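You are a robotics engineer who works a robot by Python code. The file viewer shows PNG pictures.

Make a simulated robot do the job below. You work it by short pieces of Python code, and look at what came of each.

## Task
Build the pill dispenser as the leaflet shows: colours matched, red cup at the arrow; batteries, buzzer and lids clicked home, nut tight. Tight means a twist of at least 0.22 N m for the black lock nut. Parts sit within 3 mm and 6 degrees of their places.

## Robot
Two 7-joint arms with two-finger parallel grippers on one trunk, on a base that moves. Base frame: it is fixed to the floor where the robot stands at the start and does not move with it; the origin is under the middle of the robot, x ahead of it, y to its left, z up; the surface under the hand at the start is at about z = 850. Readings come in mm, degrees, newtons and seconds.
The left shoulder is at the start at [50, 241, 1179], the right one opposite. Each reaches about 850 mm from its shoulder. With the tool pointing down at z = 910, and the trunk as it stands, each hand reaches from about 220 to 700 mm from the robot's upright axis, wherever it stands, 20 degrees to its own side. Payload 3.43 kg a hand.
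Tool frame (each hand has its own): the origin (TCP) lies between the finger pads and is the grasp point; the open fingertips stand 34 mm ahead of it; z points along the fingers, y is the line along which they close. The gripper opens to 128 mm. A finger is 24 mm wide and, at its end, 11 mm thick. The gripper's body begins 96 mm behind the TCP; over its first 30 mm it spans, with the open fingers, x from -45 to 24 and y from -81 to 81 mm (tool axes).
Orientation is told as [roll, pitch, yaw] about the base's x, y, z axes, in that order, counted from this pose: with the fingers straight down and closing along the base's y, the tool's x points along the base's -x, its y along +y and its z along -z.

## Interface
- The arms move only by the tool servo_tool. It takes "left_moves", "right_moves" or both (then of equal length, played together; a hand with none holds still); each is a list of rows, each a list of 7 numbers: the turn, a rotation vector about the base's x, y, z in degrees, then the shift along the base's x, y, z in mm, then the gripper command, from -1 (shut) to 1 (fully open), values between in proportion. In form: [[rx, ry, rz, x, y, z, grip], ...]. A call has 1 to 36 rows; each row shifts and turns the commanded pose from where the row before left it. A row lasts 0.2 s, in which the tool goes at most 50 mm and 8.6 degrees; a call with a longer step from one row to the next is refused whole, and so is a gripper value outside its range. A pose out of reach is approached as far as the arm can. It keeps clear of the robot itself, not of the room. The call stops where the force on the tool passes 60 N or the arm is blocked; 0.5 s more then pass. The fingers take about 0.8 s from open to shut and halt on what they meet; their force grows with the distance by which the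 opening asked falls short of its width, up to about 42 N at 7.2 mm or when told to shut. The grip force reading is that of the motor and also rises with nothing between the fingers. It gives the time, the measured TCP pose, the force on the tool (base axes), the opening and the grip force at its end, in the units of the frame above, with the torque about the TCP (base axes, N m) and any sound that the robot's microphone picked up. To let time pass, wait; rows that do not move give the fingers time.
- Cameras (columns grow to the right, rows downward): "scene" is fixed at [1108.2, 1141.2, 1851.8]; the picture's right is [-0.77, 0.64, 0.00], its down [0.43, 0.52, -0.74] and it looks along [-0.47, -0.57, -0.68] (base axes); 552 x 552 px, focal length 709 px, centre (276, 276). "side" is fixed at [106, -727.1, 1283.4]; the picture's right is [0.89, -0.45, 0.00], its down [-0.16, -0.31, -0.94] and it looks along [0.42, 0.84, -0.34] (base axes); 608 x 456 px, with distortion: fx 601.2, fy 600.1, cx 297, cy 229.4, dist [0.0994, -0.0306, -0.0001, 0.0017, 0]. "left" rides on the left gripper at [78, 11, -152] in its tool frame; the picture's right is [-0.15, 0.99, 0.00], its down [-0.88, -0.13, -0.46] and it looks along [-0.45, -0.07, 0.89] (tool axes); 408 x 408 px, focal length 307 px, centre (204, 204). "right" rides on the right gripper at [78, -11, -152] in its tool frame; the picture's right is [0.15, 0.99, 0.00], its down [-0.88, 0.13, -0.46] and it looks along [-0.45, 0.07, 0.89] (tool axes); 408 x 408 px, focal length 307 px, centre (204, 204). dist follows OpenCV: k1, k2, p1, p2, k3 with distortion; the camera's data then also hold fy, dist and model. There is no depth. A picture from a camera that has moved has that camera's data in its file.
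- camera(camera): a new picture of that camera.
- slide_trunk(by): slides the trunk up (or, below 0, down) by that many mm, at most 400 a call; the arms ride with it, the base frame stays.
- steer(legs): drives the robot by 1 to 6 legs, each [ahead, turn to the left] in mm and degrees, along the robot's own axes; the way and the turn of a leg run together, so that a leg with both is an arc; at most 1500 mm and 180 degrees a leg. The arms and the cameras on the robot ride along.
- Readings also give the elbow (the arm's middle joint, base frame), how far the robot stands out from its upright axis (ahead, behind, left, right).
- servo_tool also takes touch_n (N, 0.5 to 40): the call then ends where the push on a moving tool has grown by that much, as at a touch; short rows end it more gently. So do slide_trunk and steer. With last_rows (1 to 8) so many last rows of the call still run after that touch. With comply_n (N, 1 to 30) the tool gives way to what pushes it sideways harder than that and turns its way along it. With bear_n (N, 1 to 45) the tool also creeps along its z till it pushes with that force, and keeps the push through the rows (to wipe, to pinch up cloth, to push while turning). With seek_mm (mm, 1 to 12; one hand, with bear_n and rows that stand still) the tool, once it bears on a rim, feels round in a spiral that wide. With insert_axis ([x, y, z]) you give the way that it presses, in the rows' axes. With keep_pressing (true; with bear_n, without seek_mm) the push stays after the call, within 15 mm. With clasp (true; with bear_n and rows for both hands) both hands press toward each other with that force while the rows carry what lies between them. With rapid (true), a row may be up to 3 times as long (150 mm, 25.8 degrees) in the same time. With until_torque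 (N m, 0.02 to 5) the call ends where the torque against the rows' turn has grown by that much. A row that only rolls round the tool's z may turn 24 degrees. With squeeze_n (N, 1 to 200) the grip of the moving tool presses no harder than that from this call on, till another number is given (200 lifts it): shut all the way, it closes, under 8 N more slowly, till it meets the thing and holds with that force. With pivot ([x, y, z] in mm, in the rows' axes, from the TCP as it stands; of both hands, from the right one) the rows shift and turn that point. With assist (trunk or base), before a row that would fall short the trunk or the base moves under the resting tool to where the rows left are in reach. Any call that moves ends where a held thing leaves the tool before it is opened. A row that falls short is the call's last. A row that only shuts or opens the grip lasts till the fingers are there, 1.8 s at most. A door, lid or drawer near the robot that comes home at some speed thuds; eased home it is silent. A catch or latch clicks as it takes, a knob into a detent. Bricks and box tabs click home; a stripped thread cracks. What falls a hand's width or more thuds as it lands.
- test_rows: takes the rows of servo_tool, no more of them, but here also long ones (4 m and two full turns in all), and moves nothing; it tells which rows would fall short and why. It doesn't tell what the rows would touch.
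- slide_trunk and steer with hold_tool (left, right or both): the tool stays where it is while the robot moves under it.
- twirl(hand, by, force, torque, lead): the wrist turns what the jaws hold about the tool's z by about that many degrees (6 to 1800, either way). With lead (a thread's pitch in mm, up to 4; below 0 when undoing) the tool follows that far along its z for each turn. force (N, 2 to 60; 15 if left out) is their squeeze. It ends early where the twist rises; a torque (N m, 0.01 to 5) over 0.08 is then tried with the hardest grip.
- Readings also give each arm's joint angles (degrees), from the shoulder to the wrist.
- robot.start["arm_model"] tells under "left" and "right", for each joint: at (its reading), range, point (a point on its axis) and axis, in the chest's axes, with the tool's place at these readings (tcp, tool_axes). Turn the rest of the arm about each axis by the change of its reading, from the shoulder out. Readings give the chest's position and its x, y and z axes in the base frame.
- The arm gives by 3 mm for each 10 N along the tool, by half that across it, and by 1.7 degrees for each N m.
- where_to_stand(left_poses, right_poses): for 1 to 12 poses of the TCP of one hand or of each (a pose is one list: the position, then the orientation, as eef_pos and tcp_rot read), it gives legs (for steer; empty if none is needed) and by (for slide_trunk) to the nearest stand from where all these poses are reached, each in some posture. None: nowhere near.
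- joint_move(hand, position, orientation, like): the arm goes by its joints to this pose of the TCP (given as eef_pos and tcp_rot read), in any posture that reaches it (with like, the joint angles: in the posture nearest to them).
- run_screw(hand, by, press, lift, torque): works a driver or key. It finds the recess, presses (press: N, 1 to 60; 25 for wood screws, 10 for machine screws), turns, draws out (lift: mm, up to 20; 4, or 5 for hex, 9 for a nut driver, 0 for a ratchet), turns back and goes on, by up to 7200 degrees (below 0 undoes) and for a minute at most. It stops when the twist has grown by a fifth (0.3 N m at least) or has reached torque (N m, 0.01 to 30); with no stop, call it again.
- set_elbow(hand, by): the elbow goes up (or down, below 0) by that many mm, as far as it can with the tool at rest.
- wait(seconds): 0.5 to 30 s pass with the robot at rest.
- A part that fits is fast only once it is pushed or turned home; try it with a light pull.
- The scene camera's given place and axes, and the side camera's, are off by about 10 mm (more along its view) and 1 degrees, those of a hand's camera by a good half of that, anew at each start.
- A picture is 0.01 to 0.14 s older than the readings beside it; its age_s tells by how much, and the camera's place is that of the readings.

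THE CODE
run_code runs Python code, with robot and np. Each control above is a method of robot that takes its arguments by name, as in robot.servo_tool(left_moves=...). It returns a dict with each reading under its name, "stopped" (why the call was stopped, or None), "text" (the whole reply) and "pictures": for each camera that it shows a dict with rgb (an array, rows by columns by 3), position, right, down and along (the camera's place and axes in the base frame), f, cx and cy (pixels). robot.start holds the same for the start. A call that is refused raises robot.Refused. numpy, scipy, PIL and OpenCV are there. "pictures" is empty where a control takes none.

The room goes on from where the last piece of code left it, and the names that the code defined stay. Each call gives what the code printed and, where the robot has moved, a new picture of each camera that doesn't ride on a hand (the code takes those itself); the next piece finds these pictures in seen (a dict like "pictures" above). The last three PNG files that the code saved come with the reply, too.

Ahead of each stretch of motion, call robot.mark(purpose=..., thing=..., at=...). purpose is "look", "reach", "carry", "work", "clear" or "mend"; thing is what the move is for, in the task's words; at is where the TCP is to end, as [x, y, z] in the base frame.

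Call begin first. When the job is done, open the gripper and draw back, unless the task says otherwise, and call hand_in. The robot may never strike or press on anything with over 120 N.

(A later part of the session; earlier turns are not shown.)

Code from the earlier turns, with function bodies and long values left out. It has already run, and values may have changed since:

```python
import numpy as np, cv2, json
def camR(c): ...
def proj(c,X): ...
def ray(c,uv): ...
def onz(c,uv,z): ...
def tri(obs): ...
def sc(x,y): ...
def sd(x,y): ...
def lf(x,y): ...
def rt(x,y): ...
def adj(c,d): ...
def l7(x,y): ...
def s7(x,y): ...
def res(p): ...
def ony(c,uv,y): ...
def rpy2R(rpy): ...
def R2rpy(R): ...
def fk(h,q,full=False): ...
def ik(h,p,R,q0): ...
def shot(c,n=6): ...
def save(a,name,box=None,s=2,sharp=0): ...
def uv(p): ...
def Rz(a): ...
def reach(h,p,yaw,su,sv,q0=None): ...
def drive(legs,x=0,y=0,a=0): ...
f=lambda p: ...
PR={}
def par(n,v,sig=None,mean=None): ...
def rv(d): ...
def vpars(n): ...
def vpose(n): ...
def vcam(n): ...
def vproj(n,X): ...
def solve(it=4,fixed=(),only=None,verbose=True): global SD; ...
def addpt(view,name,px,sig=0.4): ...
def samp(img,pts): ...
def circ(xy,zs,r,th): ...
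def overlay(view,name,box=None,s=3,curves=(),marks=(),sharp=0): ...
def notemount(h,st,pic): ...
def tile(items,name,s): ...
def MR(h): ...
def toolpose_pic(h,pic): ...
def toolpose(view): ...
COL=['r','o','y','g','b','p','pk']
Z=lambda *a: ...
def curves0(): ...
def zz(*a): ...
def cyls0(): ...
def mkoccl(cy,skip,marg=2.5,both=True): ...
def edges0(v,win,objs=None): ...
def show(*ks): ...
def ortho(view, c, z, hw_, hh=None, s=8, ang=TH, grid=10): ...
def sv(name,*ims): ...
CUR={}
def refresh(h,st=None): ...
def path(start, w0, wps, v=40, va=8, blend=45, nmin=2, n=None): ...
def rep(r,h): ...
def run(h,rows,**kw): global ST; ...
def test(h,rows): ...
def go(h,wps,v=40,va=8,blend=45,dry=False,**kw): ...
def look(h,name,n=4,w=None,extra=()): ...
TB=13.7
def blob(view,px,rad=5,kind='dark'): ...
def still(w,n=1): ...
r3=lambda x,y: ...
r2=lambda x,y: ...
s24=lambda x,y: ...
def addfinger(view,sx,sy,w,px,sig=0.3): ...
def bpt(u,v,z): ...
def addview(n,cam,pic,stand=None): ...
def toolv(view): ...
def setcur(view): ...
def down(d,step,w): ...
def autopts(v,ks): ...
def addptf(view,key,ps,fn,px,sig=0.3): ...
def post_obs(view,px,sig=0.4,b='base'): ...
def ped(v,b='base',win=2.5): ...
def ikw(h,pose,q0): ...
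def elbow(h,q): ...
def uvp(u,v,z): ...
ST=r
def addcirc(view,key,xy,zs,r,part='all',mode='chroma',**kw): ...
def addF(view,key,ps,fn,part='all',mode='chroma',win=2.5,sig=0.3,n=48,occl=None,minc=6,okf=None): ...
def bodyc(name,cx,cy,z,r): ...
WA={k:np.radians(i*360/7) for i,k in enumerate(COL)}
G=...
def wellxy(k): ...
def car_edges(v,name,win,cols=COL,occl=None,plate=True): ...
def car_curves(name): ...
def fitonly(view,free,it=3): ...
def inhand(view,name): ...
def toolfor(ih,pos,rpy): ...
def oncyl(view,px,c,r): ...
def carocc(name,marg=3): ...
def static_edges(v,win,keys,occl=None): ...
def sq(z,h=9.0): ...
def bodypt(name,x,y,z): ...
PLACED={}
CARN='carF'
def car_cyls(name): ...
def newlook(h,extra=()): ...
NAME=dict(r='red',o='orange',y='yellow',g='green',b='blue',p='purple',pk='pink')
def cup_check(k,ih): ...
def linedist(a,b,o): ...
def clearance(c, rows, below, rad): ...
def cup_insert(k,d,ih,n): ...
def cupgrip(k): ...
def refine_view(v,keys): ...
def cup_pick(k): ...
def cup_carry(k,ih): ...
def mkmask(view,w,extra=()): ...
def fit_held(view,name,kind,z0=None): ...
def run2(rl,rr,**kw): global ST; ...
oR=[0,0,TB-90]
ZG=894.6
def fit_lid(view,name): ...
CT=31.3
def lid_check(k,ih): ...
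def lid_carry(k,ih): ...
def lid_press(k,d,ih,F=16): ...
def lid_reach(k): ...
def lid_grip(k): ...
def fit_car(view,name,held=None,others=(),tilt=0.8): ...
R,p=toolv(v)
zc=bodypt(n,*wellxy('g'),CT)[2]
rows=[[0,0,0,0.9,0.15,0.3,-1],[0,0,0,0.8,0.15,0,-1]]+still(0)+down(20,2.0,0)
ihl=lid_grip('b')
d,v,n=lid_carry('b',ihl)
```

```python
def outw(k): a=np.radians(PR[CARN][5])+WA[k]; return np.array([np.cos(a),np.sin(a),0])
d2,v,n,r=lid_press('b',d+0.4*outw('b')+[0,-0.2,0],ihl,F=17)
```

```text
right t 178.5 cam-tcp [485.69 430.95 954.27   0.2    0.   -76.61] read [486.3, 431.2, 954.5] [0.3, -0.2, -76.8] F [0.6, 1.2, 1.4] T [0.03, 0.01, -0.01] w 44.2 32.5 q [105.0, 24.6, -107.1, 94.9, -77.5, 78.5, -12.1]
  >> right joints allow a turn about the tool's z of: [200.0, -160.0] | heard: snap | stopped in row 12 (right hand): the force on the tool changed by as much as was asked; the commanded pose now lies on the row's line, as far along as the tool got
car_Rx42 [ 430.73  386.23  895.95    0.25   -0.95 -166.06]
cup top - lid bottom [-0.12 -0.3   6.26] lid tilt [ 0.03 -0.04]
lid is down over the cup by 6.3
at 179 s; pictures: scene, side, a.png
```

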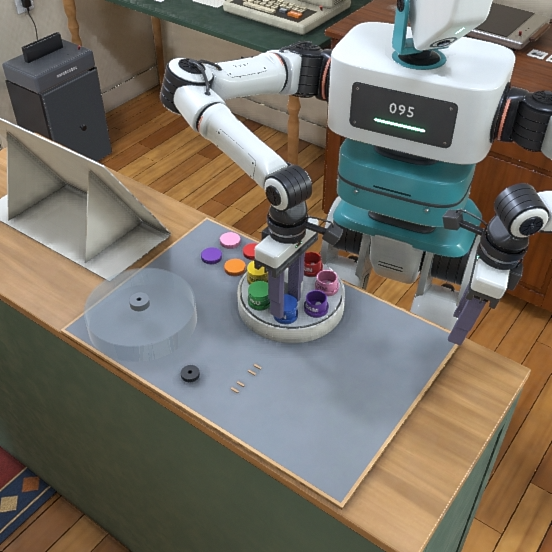

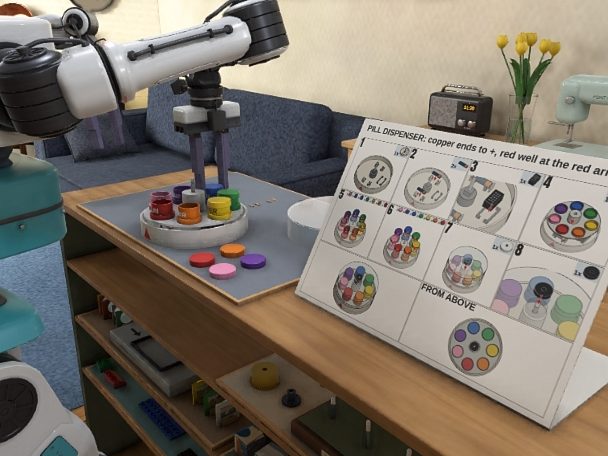

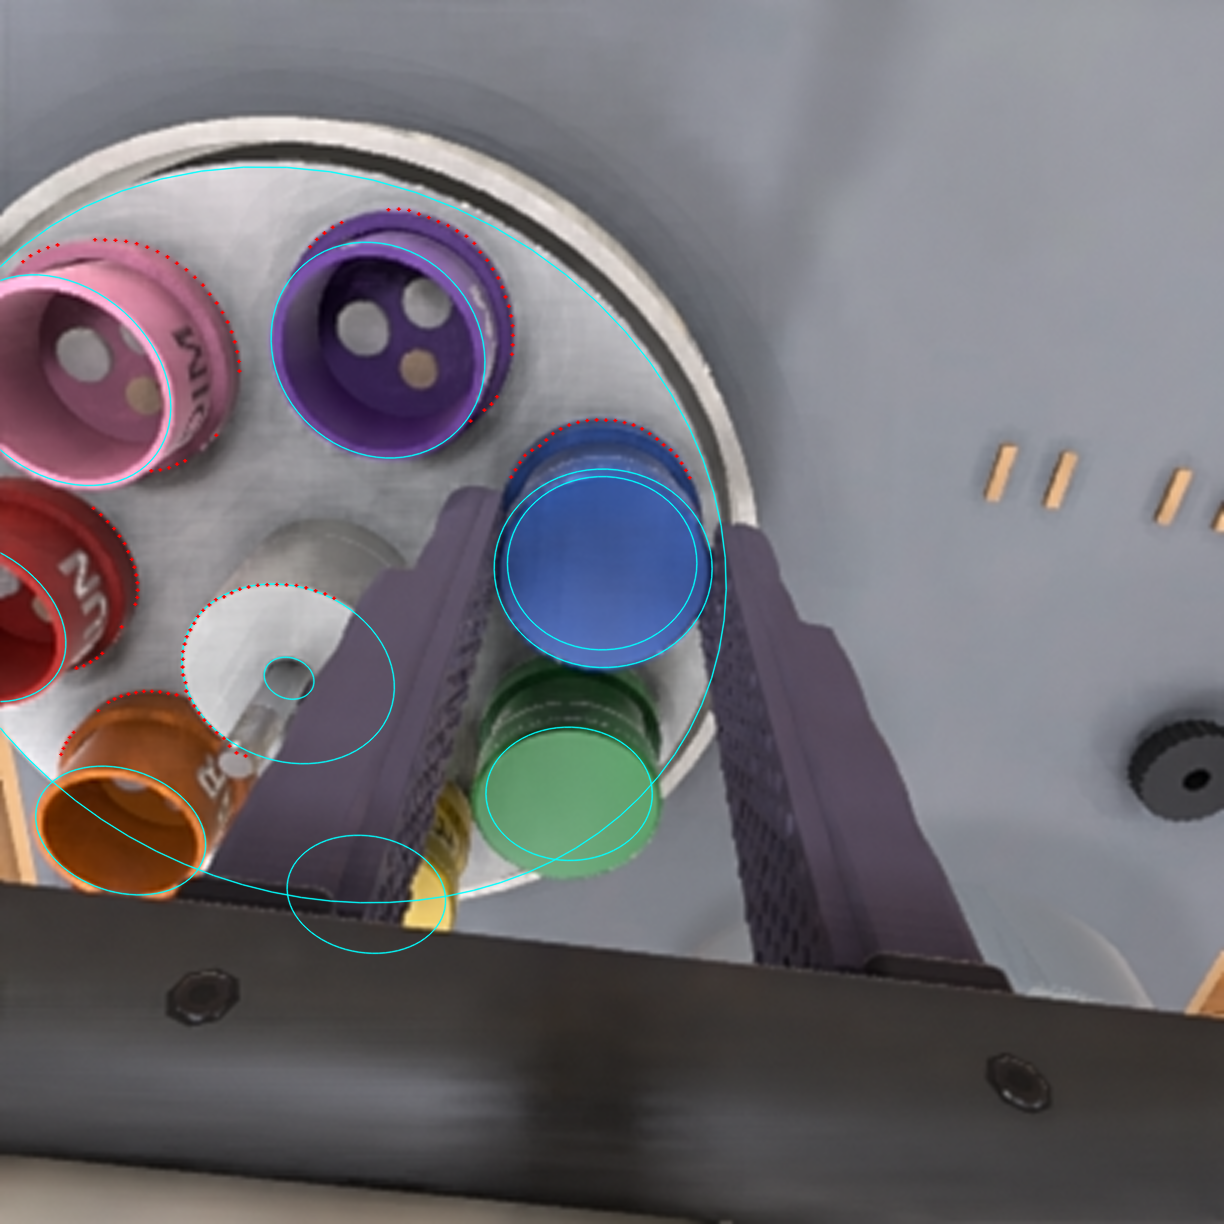

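```python
PLACED['b']='lid'; PR['carF'][5]=PR[n][5]
lid_reach('p'); ihl=lid_grip('p'); d,v,n=lid_carry('p',ihl)
```

```text
clear 15.0 every row is in reach
right t 182.1 cam-tcp [464.62 168.78 912.98  -0.08   0.03 -76.15] read [464.5, 169.1, 910.8] [0.0, -0.1, -76.3] F [-1.1, 0.3, -0.3] T [0.01, -0.02, 0.01] w 53.4 0.1 q [106.1, 76.5, -114.4, 128.2, -92.5, 80.9, -28.5]
  >> right joints allow a turn about the tool's z of: [200.0, -140.0]
Rx43 [ 0.01 -0.01 -0.01  0.29 -0.5   1.03] [464.86 168.89 911.82  -0.1    0.04 -76.15]
right t 183.8 cam-tcp [468.36 170.54 894.04  -0.21  -0.04 -76.13] read [468.0, 170.0, 893.4] [-0.1, -0.1, -76.3] F [0.3, 0.5, -0.1] T [-0.02, -0.05, -0.04] w 44.0 32.5 q [103.6, 75.6, -115.3, 127.0, -94.6, 78.4, -28.6]
  >> right joints allow a turn about the tool's z of: [200.0, -140.0]
Rx44 [-0.05 -0.06  0.   -0.31  0.85 -0.37] [468.17 169.69 894.83  -0.26  -0.09 -76.16]
in hand [-0.09 -0.18 25.92] [34, 34, 9] [('hl_pmid', 1, -0.18), ('hl_pt', 24, 0.08), ('hl_pn', 19, 1.92)]
clear 17.0 every row is in reach
right t 187.3 cam-tcp [428.51 455.71 967.68   0.04  -0.11 -76.71] read [428.6, 456.3, 967.0] [0.1, 0.0, -76.7] F [0.1, 0.7, -0.1] T [0.02, 0.01, 0.0] w 44.0 31.4 q [107.3, 19.2, -105.6, 99.4, -75.2, 78.2, -2.7]
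  >> right joints allow a turn about the tool's z of: [200.0, -170.0]
car_Rx45 [ 430.22  385.26  896.28   -0.57    0.99 -166.45]
cup top - lid bottom [ 0.47 -0.51 -3.24] lid tilt [-0.29 -0.05]
at 187 s; pictures: scene, side, b.png, a.png
```

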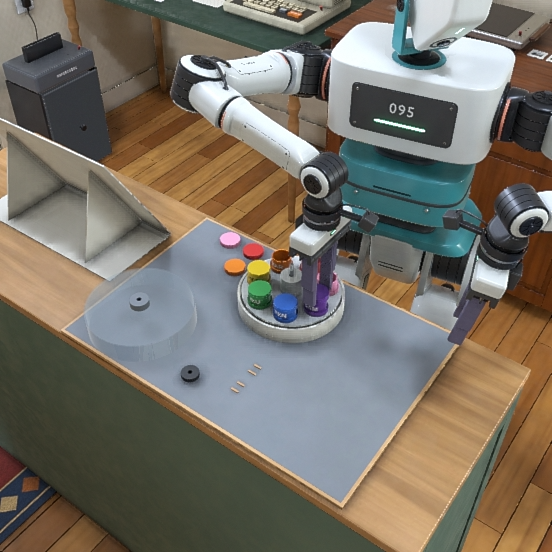

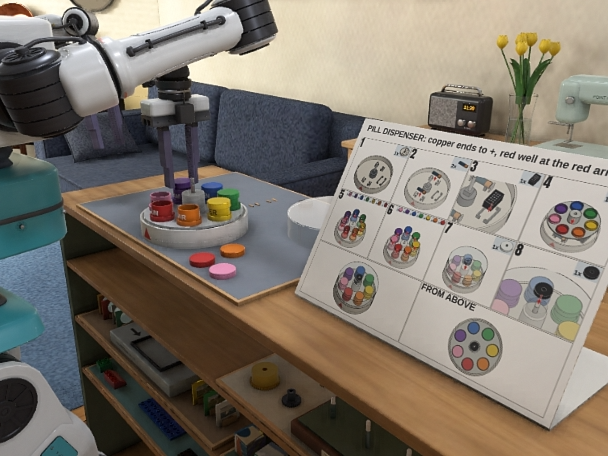

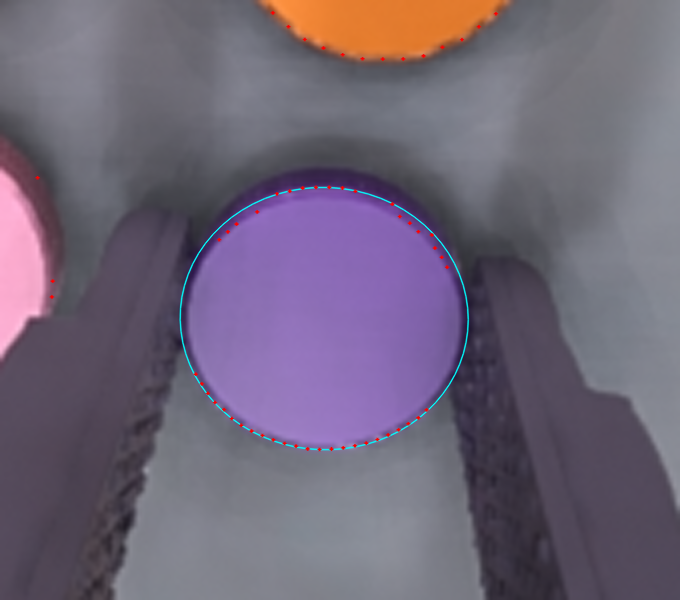

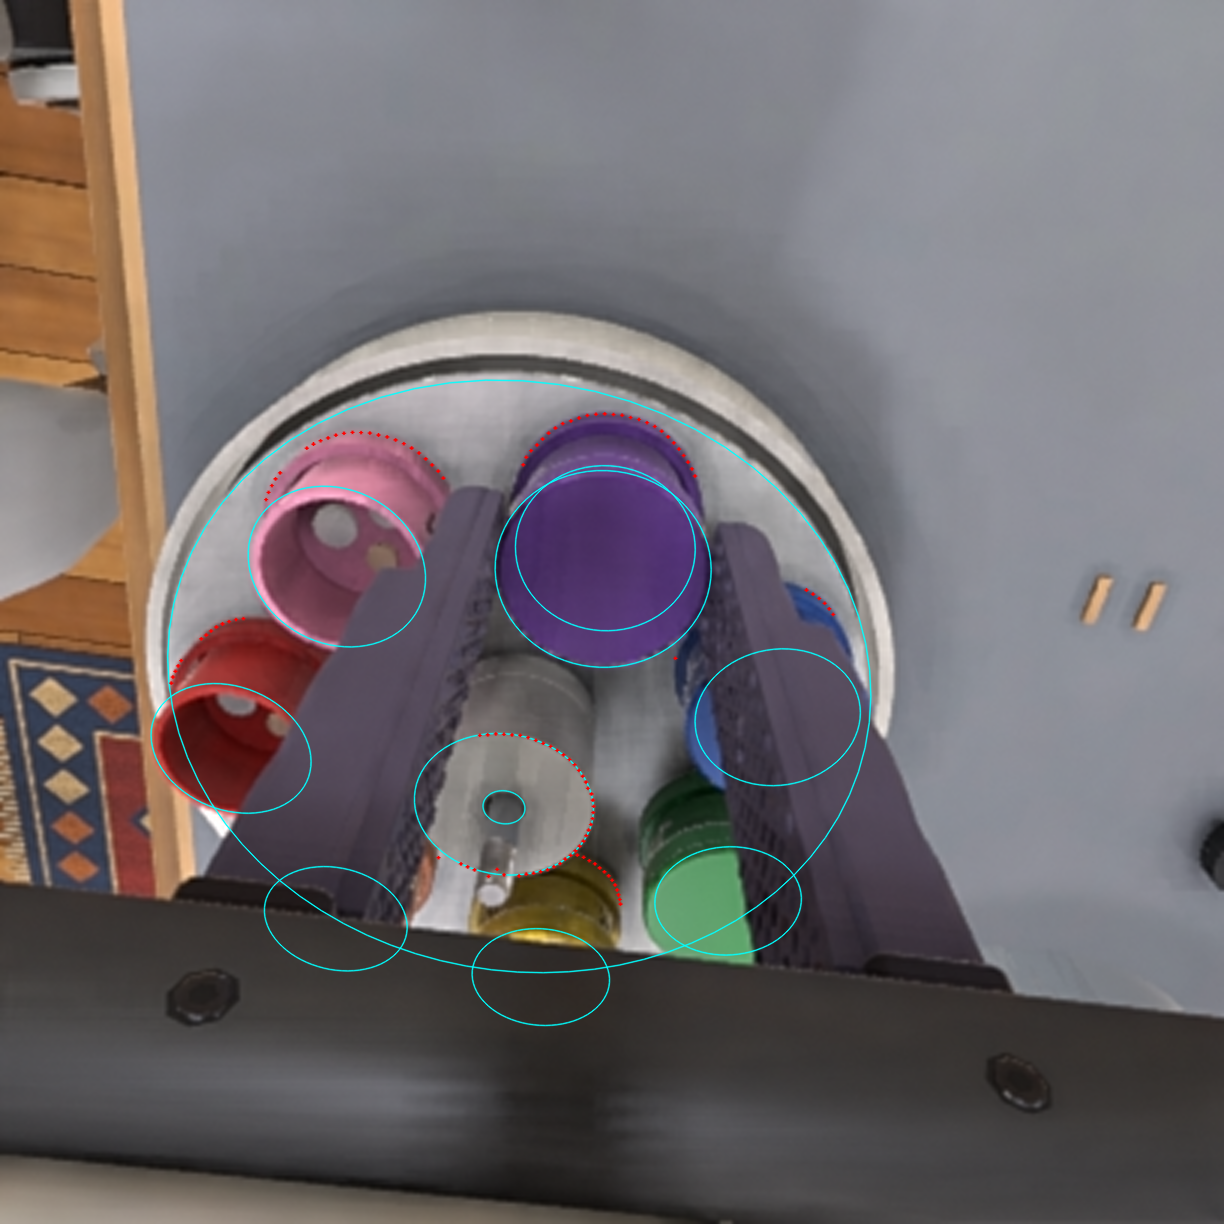

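```python
d2,v,n,r=lid_press('p',d+0.5*outw('p')+[-0.4,0,0],ihl,F=17)
```

```text
right t 190.5 cam-tcp [428.78 458.4  954.13   0.24   0.56 -76.66] read [428.5, 458.3, 953.6] [0.4, 0.5, -76.7] F [0.5, 0.9, 2.6] T [0.06, 0.01, 0.01] w 44.0 31.8 q [106.0, 19.4, -106.3, 100.2, -77.1, 76.6, -2.0]
  >> right joints allow a turn about the tool's z of: [200.0, -170.0] | heard: snap | stopped in row 14 (right hand): the force on the tool changed by as much as was asked; the commanded pose now lies on the row's line, as far along as the tool got
car_Rx46 [ 431.03  387.82  896.55    1.6     0.38 -166.22]
cup top - lid bottom [0.78 0.13 7.83] lid tilt [-0.33 -0.75]
lid is down over the cup by 7.8
at 190 s; pictures: scene, side, a.png
```

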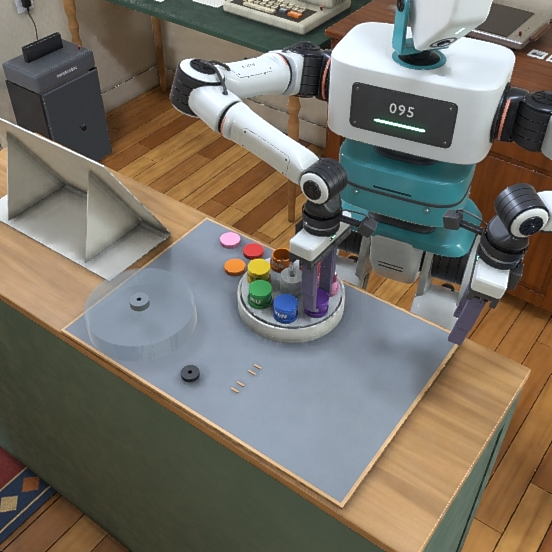

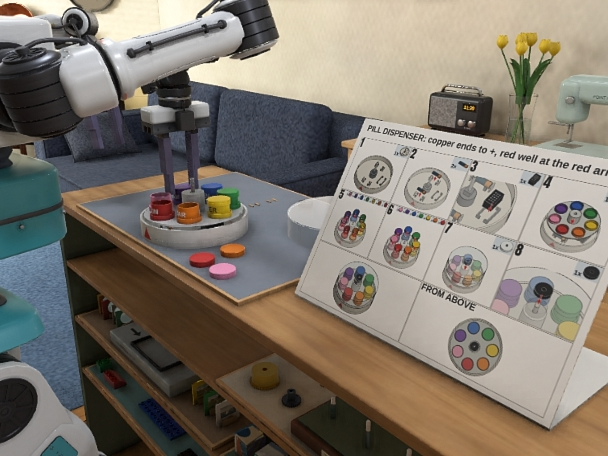

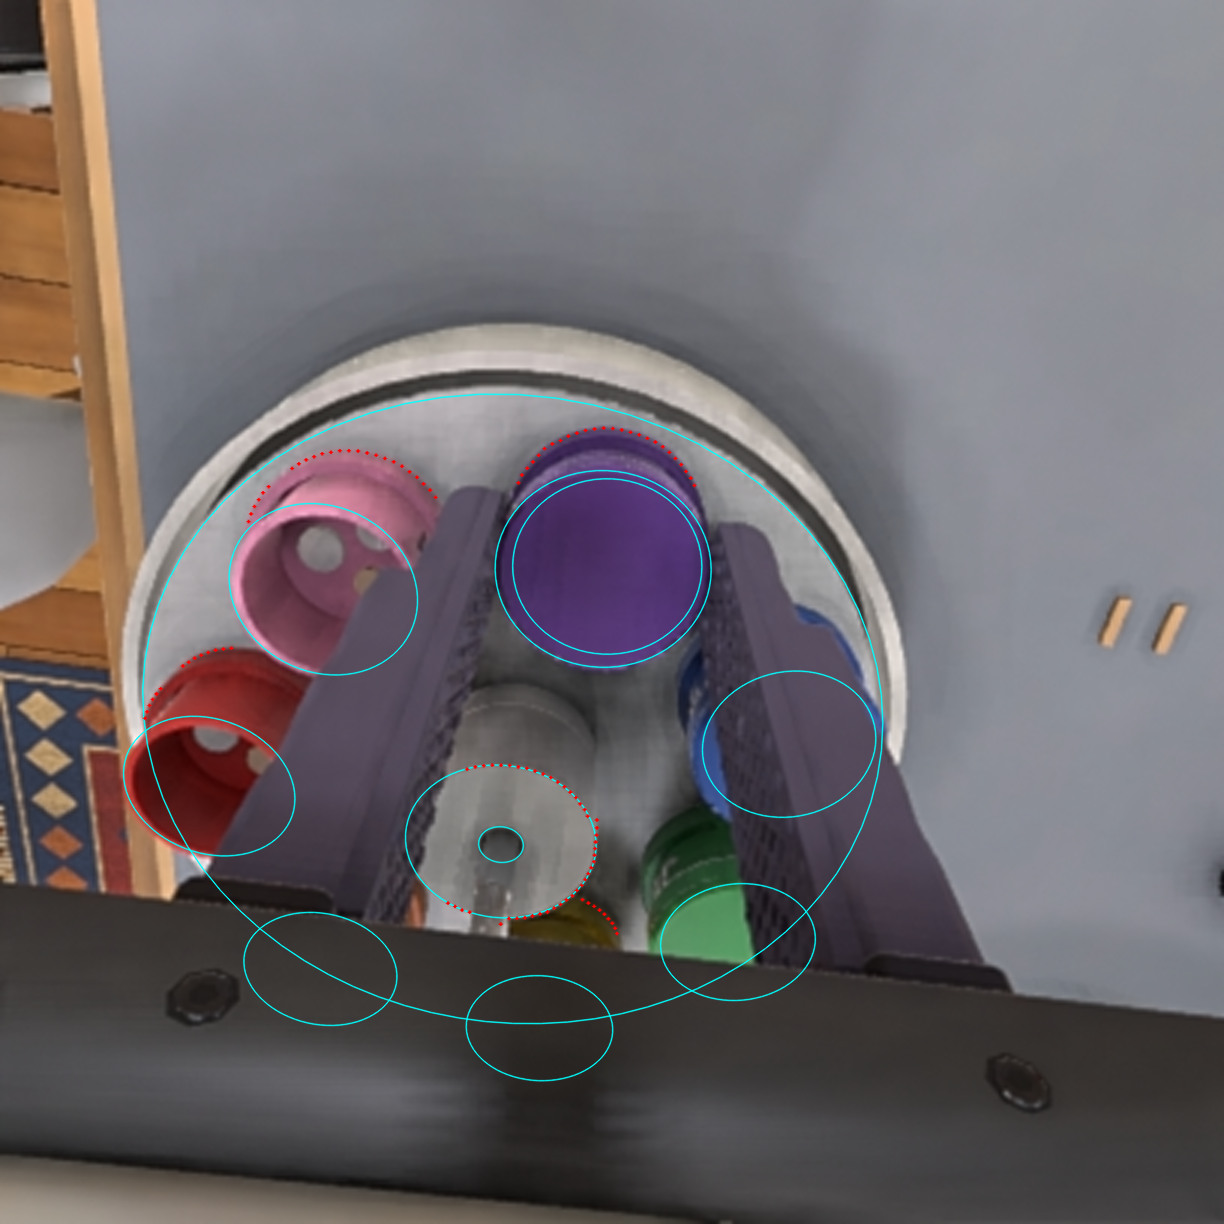

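```python
PLACED['p']='lid'; PR['carF'][5]=PR[n][5]
lid_reach('pk'); ihl=lid_grip('pk'); d,v,n=lid_carry('pk',ihl)
```

```text
clear 13.1 every row is in reach
right t 194.4 cam-tcp [404.34 151.51 911.54  -0.18  -0.69 -76.06] read [404.6, 151.0, 910.8] [-0.1, -0.7, -76.0] F [0.1, -0.1, -1.3] T [0.03, -0.02, -0.01] w 53.0 0.0 q [104.0, 84.5, -112.2, 141.2, -95.8, 84.5, -23.0]
  >> right joints allow a turn about the tool's z of: [190.0, -150.0]
Rx47 [-0.04  0.01 -0.01 -0.15  0.46 -0.06] [404.42 151.01 911.86  -0.17  -0.73 -76.05]
right t 195.9 cam-tcp [402.42 155.48 894.61  -0.22  -0.02 -76.52] read [404.3, 155.1, 895.4] [0.1, -0.1, -76.6] F [0.6, 0.4, -0.2] T [0.02, 0.02, -0.01] w 43.8 32.2 q [101.2, 83.6, -113.7, 140.6, -99.0, 81.2, -21.8]
  >> right joints allow a turn about the tool's z of: [190.0, -150.0]
Rx48 [-0.04  0.03  0.    0.78  0.7   0.67] [403.62 154.85 894.39  -0.19  -0.05 -76.5 ]
in hand [-0.43 -0.14 25.39] [44, 44, 44] [('hl_pkmid', 1, -0.14), ('hl_pkt', 24, -0.03), ('hl_pkn', 23, -0.02)]
clear 18.0 every row is in reach
right t 199.2 cam-tcp [375.65 429.17 967.49   0.02   0.18 -76.11] read [376.7, 429.4, 967.8] [0.0, 0.1, -76.2] F [0.1, 0.0, -0.9] T [-0.01, 0.01, -0.02] w 43.8 31.8 q [109.8, 21.8, -105.3, 112.9, -75.8, 76.1, 7.1]
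  >> right joints allow a turn about the tool's z of: [200.0, -180.0]
car_Rx49 [ 429.99  387.31  896.05   -1.06    0.08 -165.2 ]
cup top - lid bottom [-1.88 -0.23 -3.79] lid tilt [-0.15 -0.28]
at 199 s; pictures: scene, side, b.png, a.png
```

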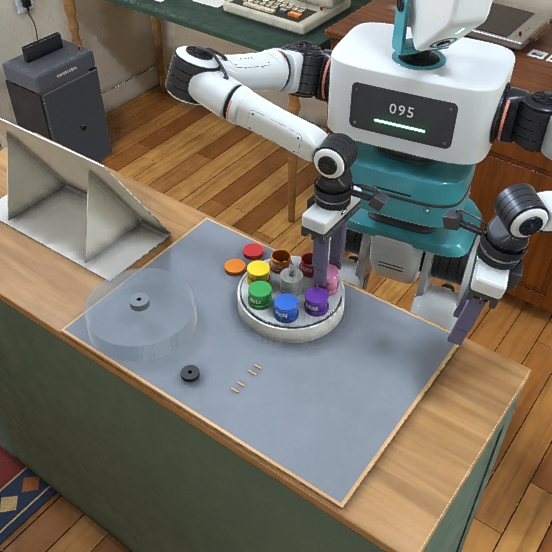

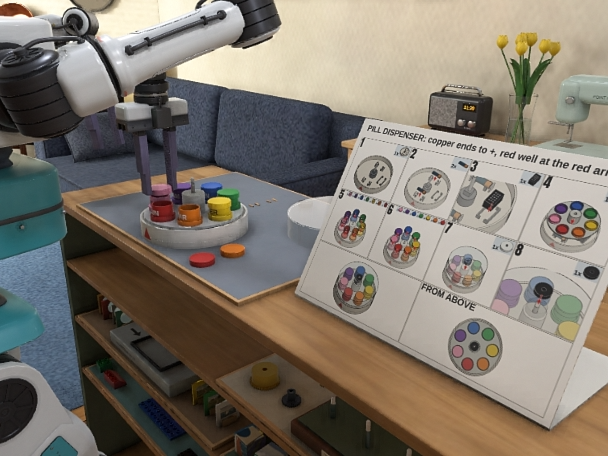

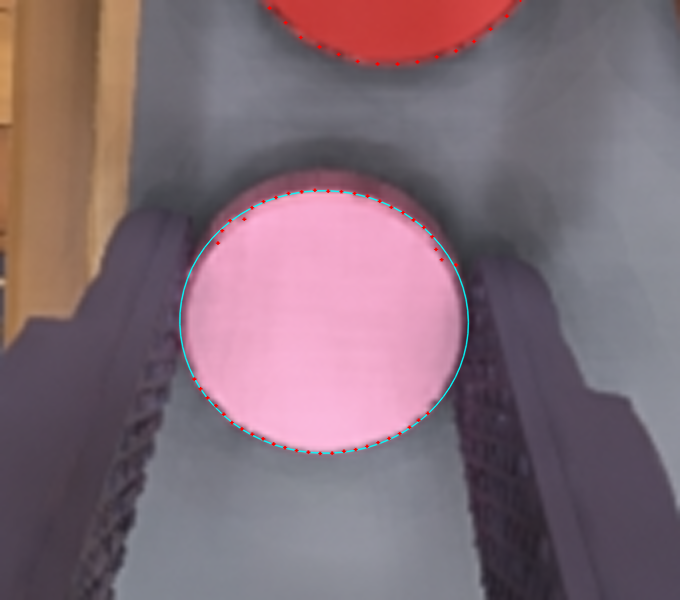

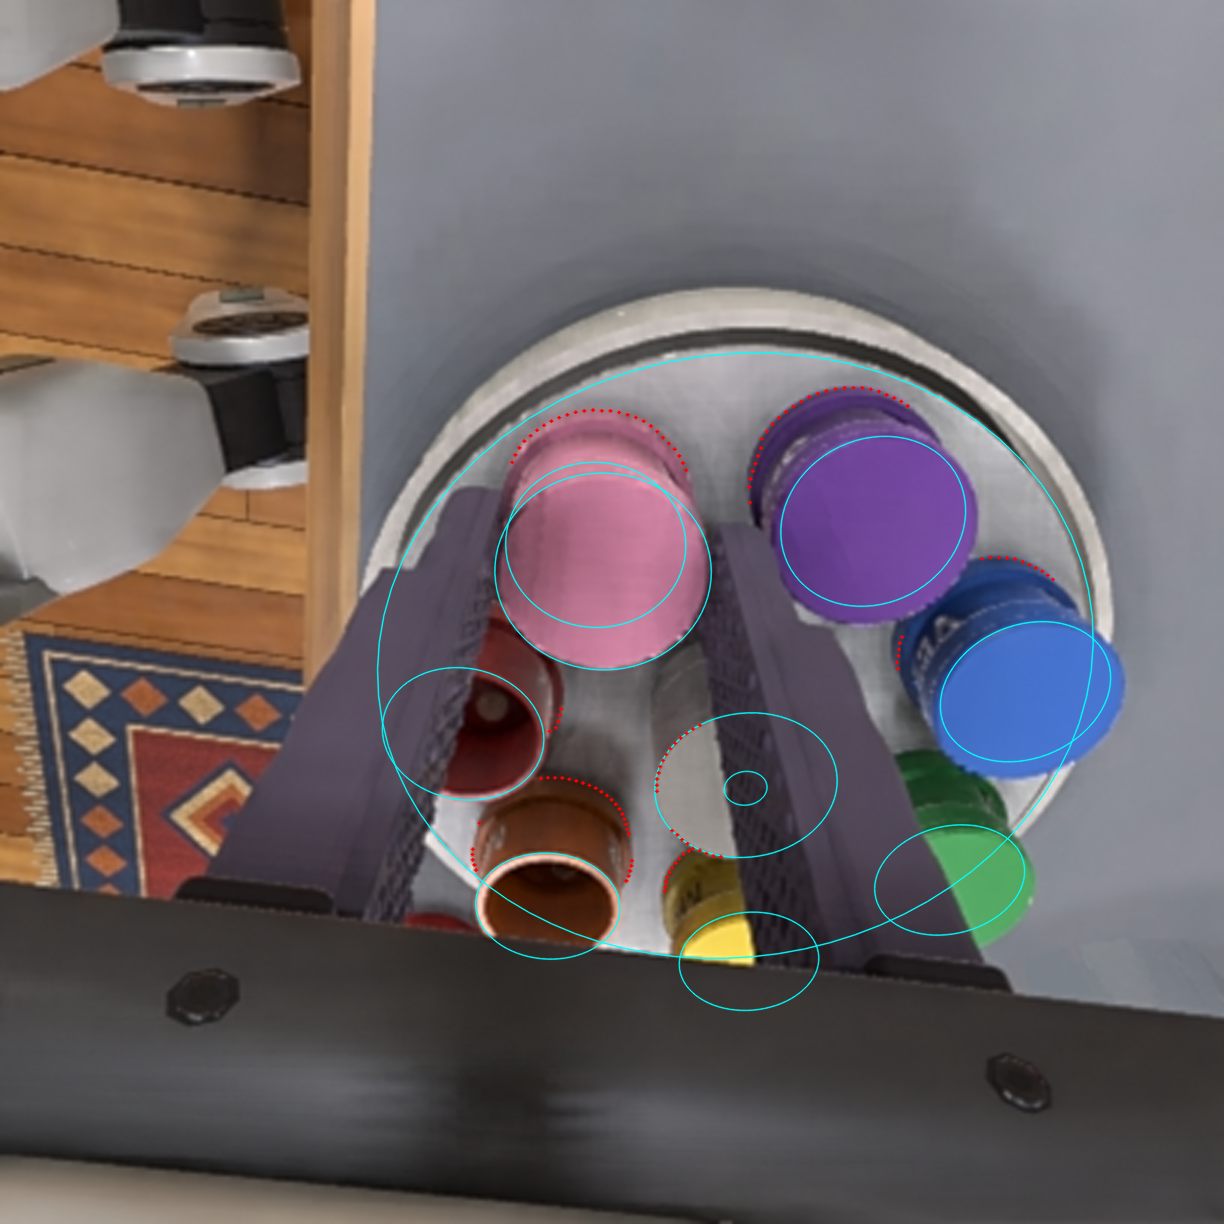

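```python
d2,v,n,r=lid_press('pk',d+0.5*outw('pk')+[-0.1,0,0],ihl,F=17)
```

```text
right t 202.1 cam-tcp [374.63 430.77 954.79   0.33   0.3  -76.13] read [373.6, 430.6, 955.1] [0.4, 0.3, -76.1] F [0.6, 0.2, 3.2] T [0.06, -0.03, -0.03] w 43.8 32.2 q [108.5, 21.2, -106.2, 113.2, -77.8, 75.0, 8.3]
  >> right joints allow a turn about the tool's z of: [200.0, -180.0] | heard: snap | stopped in row 12 (right hand): the force on the tool changed by as much as was asked; the commanded pose now lies on the row's line, as far along as the tool got
car_Rx50 [ 431.03  387.14  896.38    0.98    0.94 -165.71]
cup top - lid bottom [-0.33 -0.65  6.61] lid tilt [-0.42 -0.47]
lid is down over the cup by 6.6
at 202 s; pictures: scene, side, a.png
```

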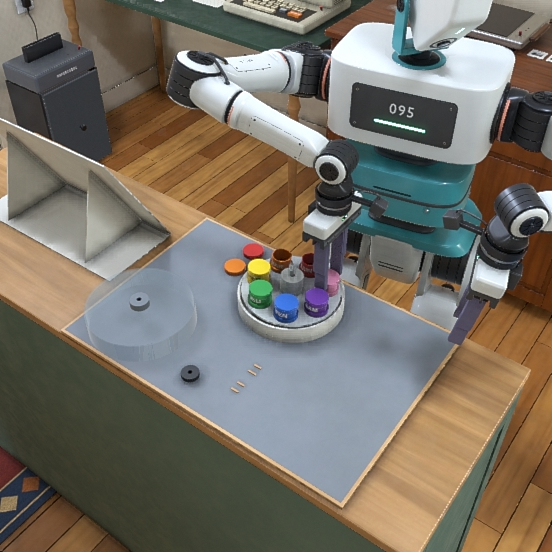

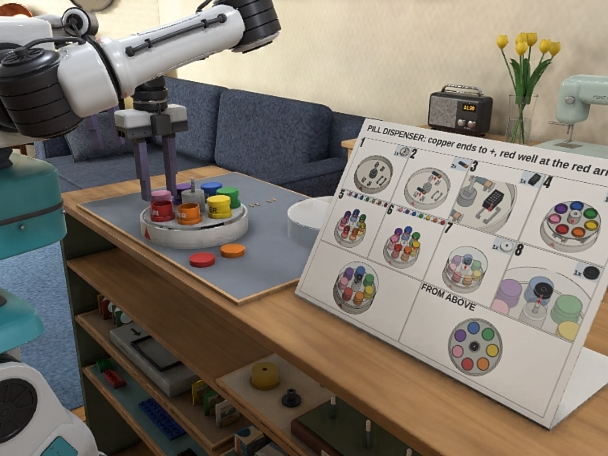

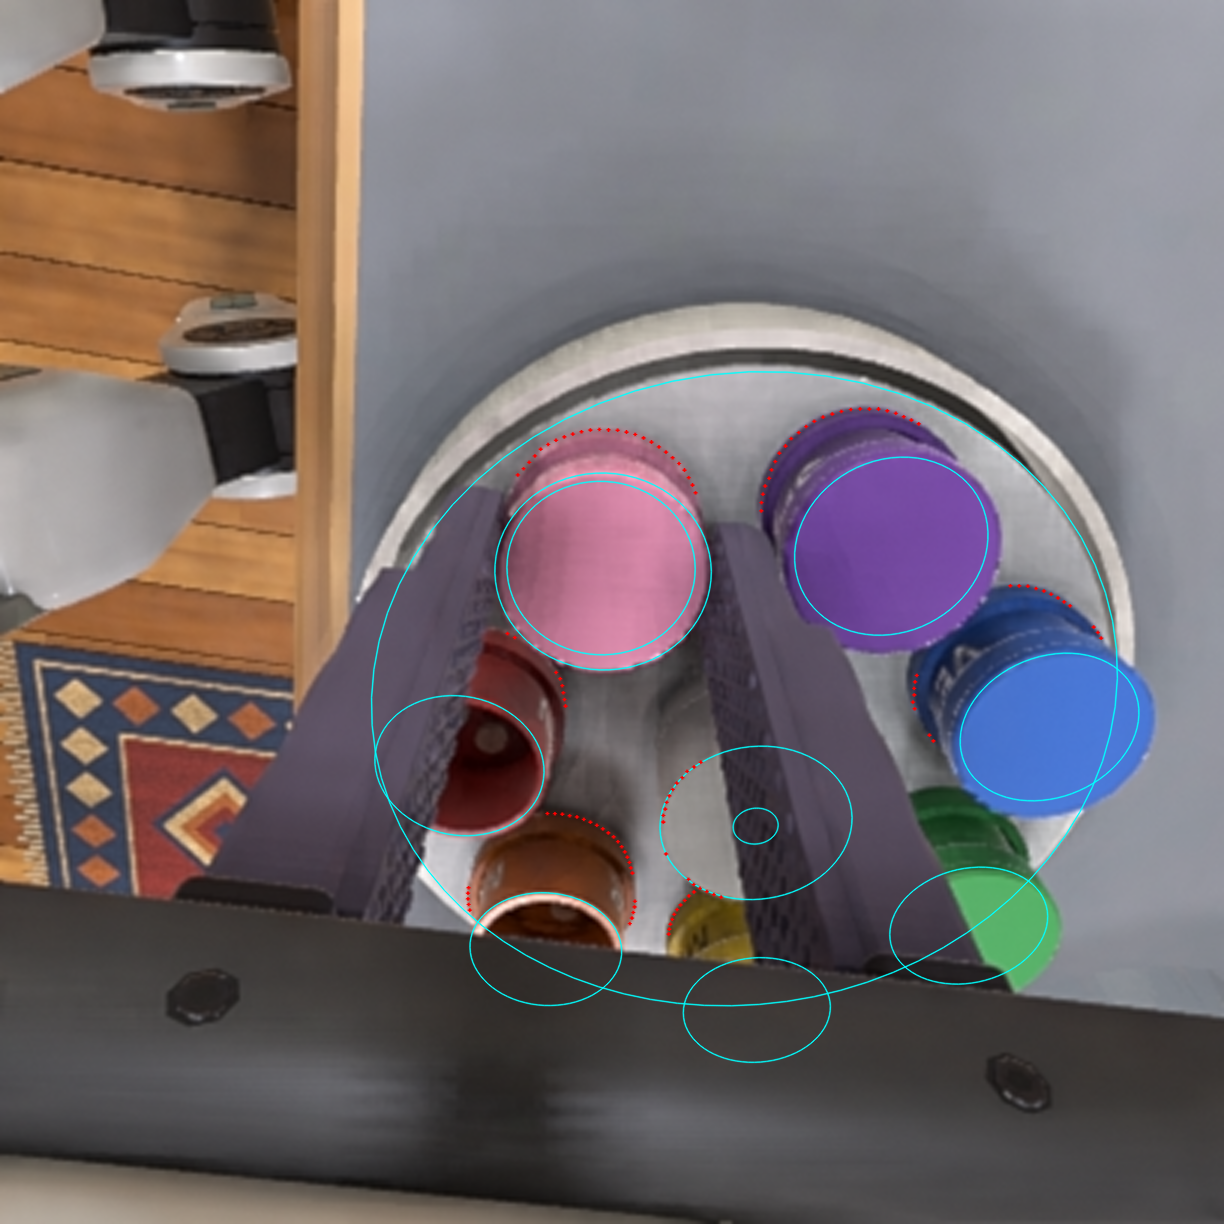

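```python
def lid_reach(k,w=48):
    c=CUR['right'].copy(); g=np.r_[PR['lid_'+k],912]
    robot.mark(purpose='reach',thing=NAME[k]+' lid',at=[float(g[0]),float(g[1]),ZG])
    zt=1018 if linedist(c[:2],g[:2],PR['base'])<54 else 986
    rows=still(w)+path(c,w,[[c[0],c[1],zt,*oR,w],[g[0],g[1],zt-5,*oR,54],[*g,*oR,54]],v=38,blend=[18,50])
    cl=clearance(c,rows,34,41); t=test('right',rows); print('clear',cl,t); assert cl>8 and 'every row' in t
    r=run('right',rows); assert r['stopped'] is None and 'out of reach' not in r['text']
    v=newlook('right'); refine_view(v,['lid_'+j for j in COL if PLACED[j]!='lid']); assert np.linalg.norm(CUR['right'][:3]-g)<6
PLACED['pk']='lid'; PR['carF'][5]=PR[n][5]
lid_reach('r'); ihl=lid_grip('r'); d,v,n=lid_carry('r',ihl)
```

```text
clear 16.6 every row is in reach
right t 205.2 cam-tcp [386.57 216.28 912.24  -0.46  -0.37 -76.02] read [387.8, 214.7, 912.4] [-0.4, -0.4, -76.1] F [0.0, -0.1, 0.6] T [0.03, 0.01, -0.01] w 53.0 0.1 q [107.3, 67.1, -115.8, 141.0, -93.1, 79.3, -7.1]
  >> right joints allow a turn about the tool's z of: [180.0, -160.0]
Rx51 [-0.04  0.01  0.03  0.01  0.77  0.  ] [386.91 215.57 912.65  -0.43  -0.4  -76.04]
right t 206.7 cam-tcp [388.71 216.37 893.15   0.27   0.25 -76.55] read [390.6, 215.8, 892.4] [0.4, 0.1, -76.7] F [0.4, 0.1, 0.2] T [-0.03, 0.03, 0.02] w 43.9 33.5 q [104.3, 67.2, -117.1, 140.6, -97.7, 76.8, -6.3]
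  >> right joints allow a turn about the tool's z of: [180.0, -160.0]
Rx52 [-0.03  0.05  0.01  0.83  0.56 -0.35] [389.75 216.35 893.77   0.32   0.23 -76.54]
in hand [ 0.74 -0.09 24.95] [38, 37, 37] [('hl_rmid', 1, -0.09), ('hl_rt', 24, 0.17), ('hl_rn', 16, 0.25)]
clear 29.2 every row is in reach
right t 208.9 cam-tcp [363.25 368.24 966.8    0.28   0.21 -76.61] read [362.0, 367.8, 968.7] [0.4, 0.1, -76.7] F [-0.5, -0.3, 0.7] T [0.01, -0.02, 0.0] w 43.9 33.3 q [110.0, 32.5, -104.4, 125.8, -78.5, 77.6, 10.8]
  >> right joints allow a turn about the tool's z of: [190.0, -180.0]
car_Rx53 [ 431.23  386.42  894.53   -0.89   -0.27 -166.42]
cup top - lid bottom [ 0.15  0.43 -5.7 ] lid tilt [0.04 0.03]
at 209 s; pictures: scene, side, b.png, a.png
```

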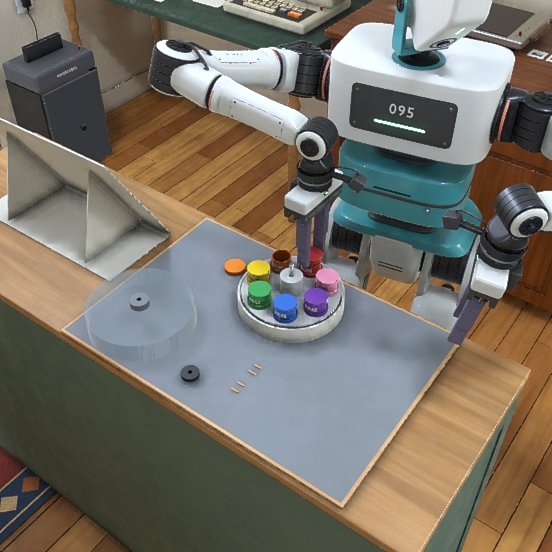

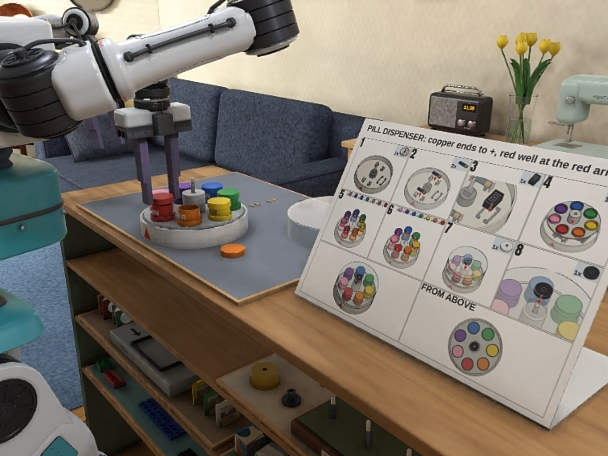

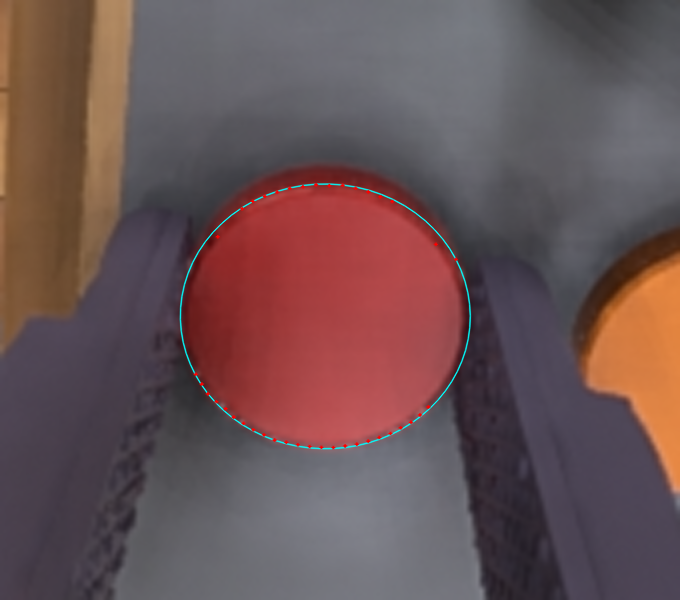

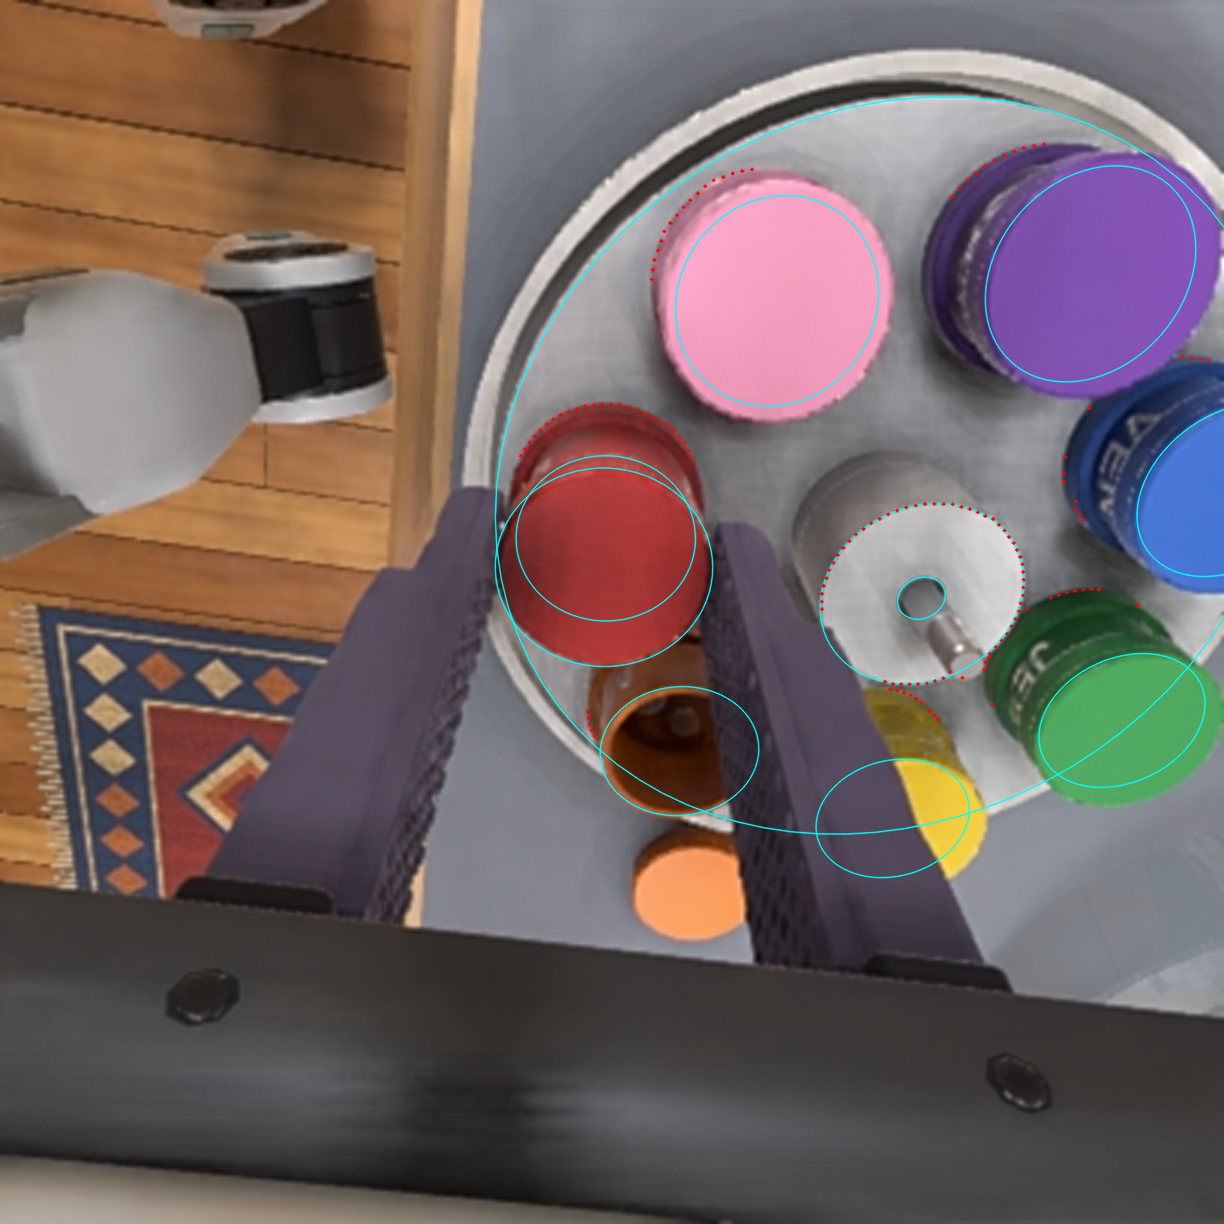

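```python
d2,v,n,r=lid_press('r',d+0.5*outw('r')+np.array([-0.3,0,0]),ihl,F=17)
print(r['text'][:900])
```

```text
right t 211.1 cam-tcp [363.55 368.43 960.6    0.57   0.26 -76.47] read [362.9, 369.8, 959.5] [0.7, 0.4, -76.6] F [0.5, 0.8, 2.0] T [0.03, -0.04, 0.03] w 43.8 33.7 q [110.1, 32.1, -105.8, 126.0, -79.5, 76.3, 11.2]
  >> right joints allow a turn about the tool's z of: [190.0, -180.0] | stopped in row 9 (right hand): the force on the tool changed by as much as was asked; the commanded pose now lies on the row's line, as far along as the tool got
car_Rx54 [ 431.45  385.85  896.15   -0.91    0.54 -166.16]
cup top - lid bottom [-0.44 -0.82  1.13] lid tilt [-0.23 -0.09]
lid is down over the cup by 1.1
time_s: 211.1
left_eef_pos: [330.6, 709.0, 1008.7]
left_tcp_rot: [0.3, 9.7, 119.8]
left_wrist_force: [0.3, 0.1, 0.7]
left_torque: [-0.01, 0.03, -0.01]
left_grip_width: 48.9
left_finger_force: 0.1
left_joint angles: [93.6, 55.9, -82.2, 107.4, -79.3, 91.6, -31.7]
left_elbow: [43.1, 867.4, 1185.0]
right_eef_pos: [362.9, 369.8, 959.5]
right_tcp_rot: [0.7, 0.4, -76.6]
right_wrist_force: [0.5, 0.8, 2.0]
right_torque: [0.03, -0.04, 0.03]
right_grip_width: 43.8
right_finger_force: 33.7
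right_joint angles: [110.1, 32.1, -105.8, 126.0, -79.5, 76.3, 11.2]
right_elbow: [464.2, 93.1, 1262.6]
right joints allow a turn about the tool's z of: [190.0, -180.0]
trunk travel left (down, up): [-345.0, 56.0]
robot x, y, heading: [24.2, 323.9, 24.2]
stands out: [505.0, 280.0, 552.0, 454.0]
chest position: [23.6, 321.1, 1174.4]
chest axes: [[0.9123, 0.4096, 0.0002], [-0.4096, 0.9123, -0.0001], [-0.0002, 0.0, 1.
at 211 s; pictures: scene, side, a.png
```

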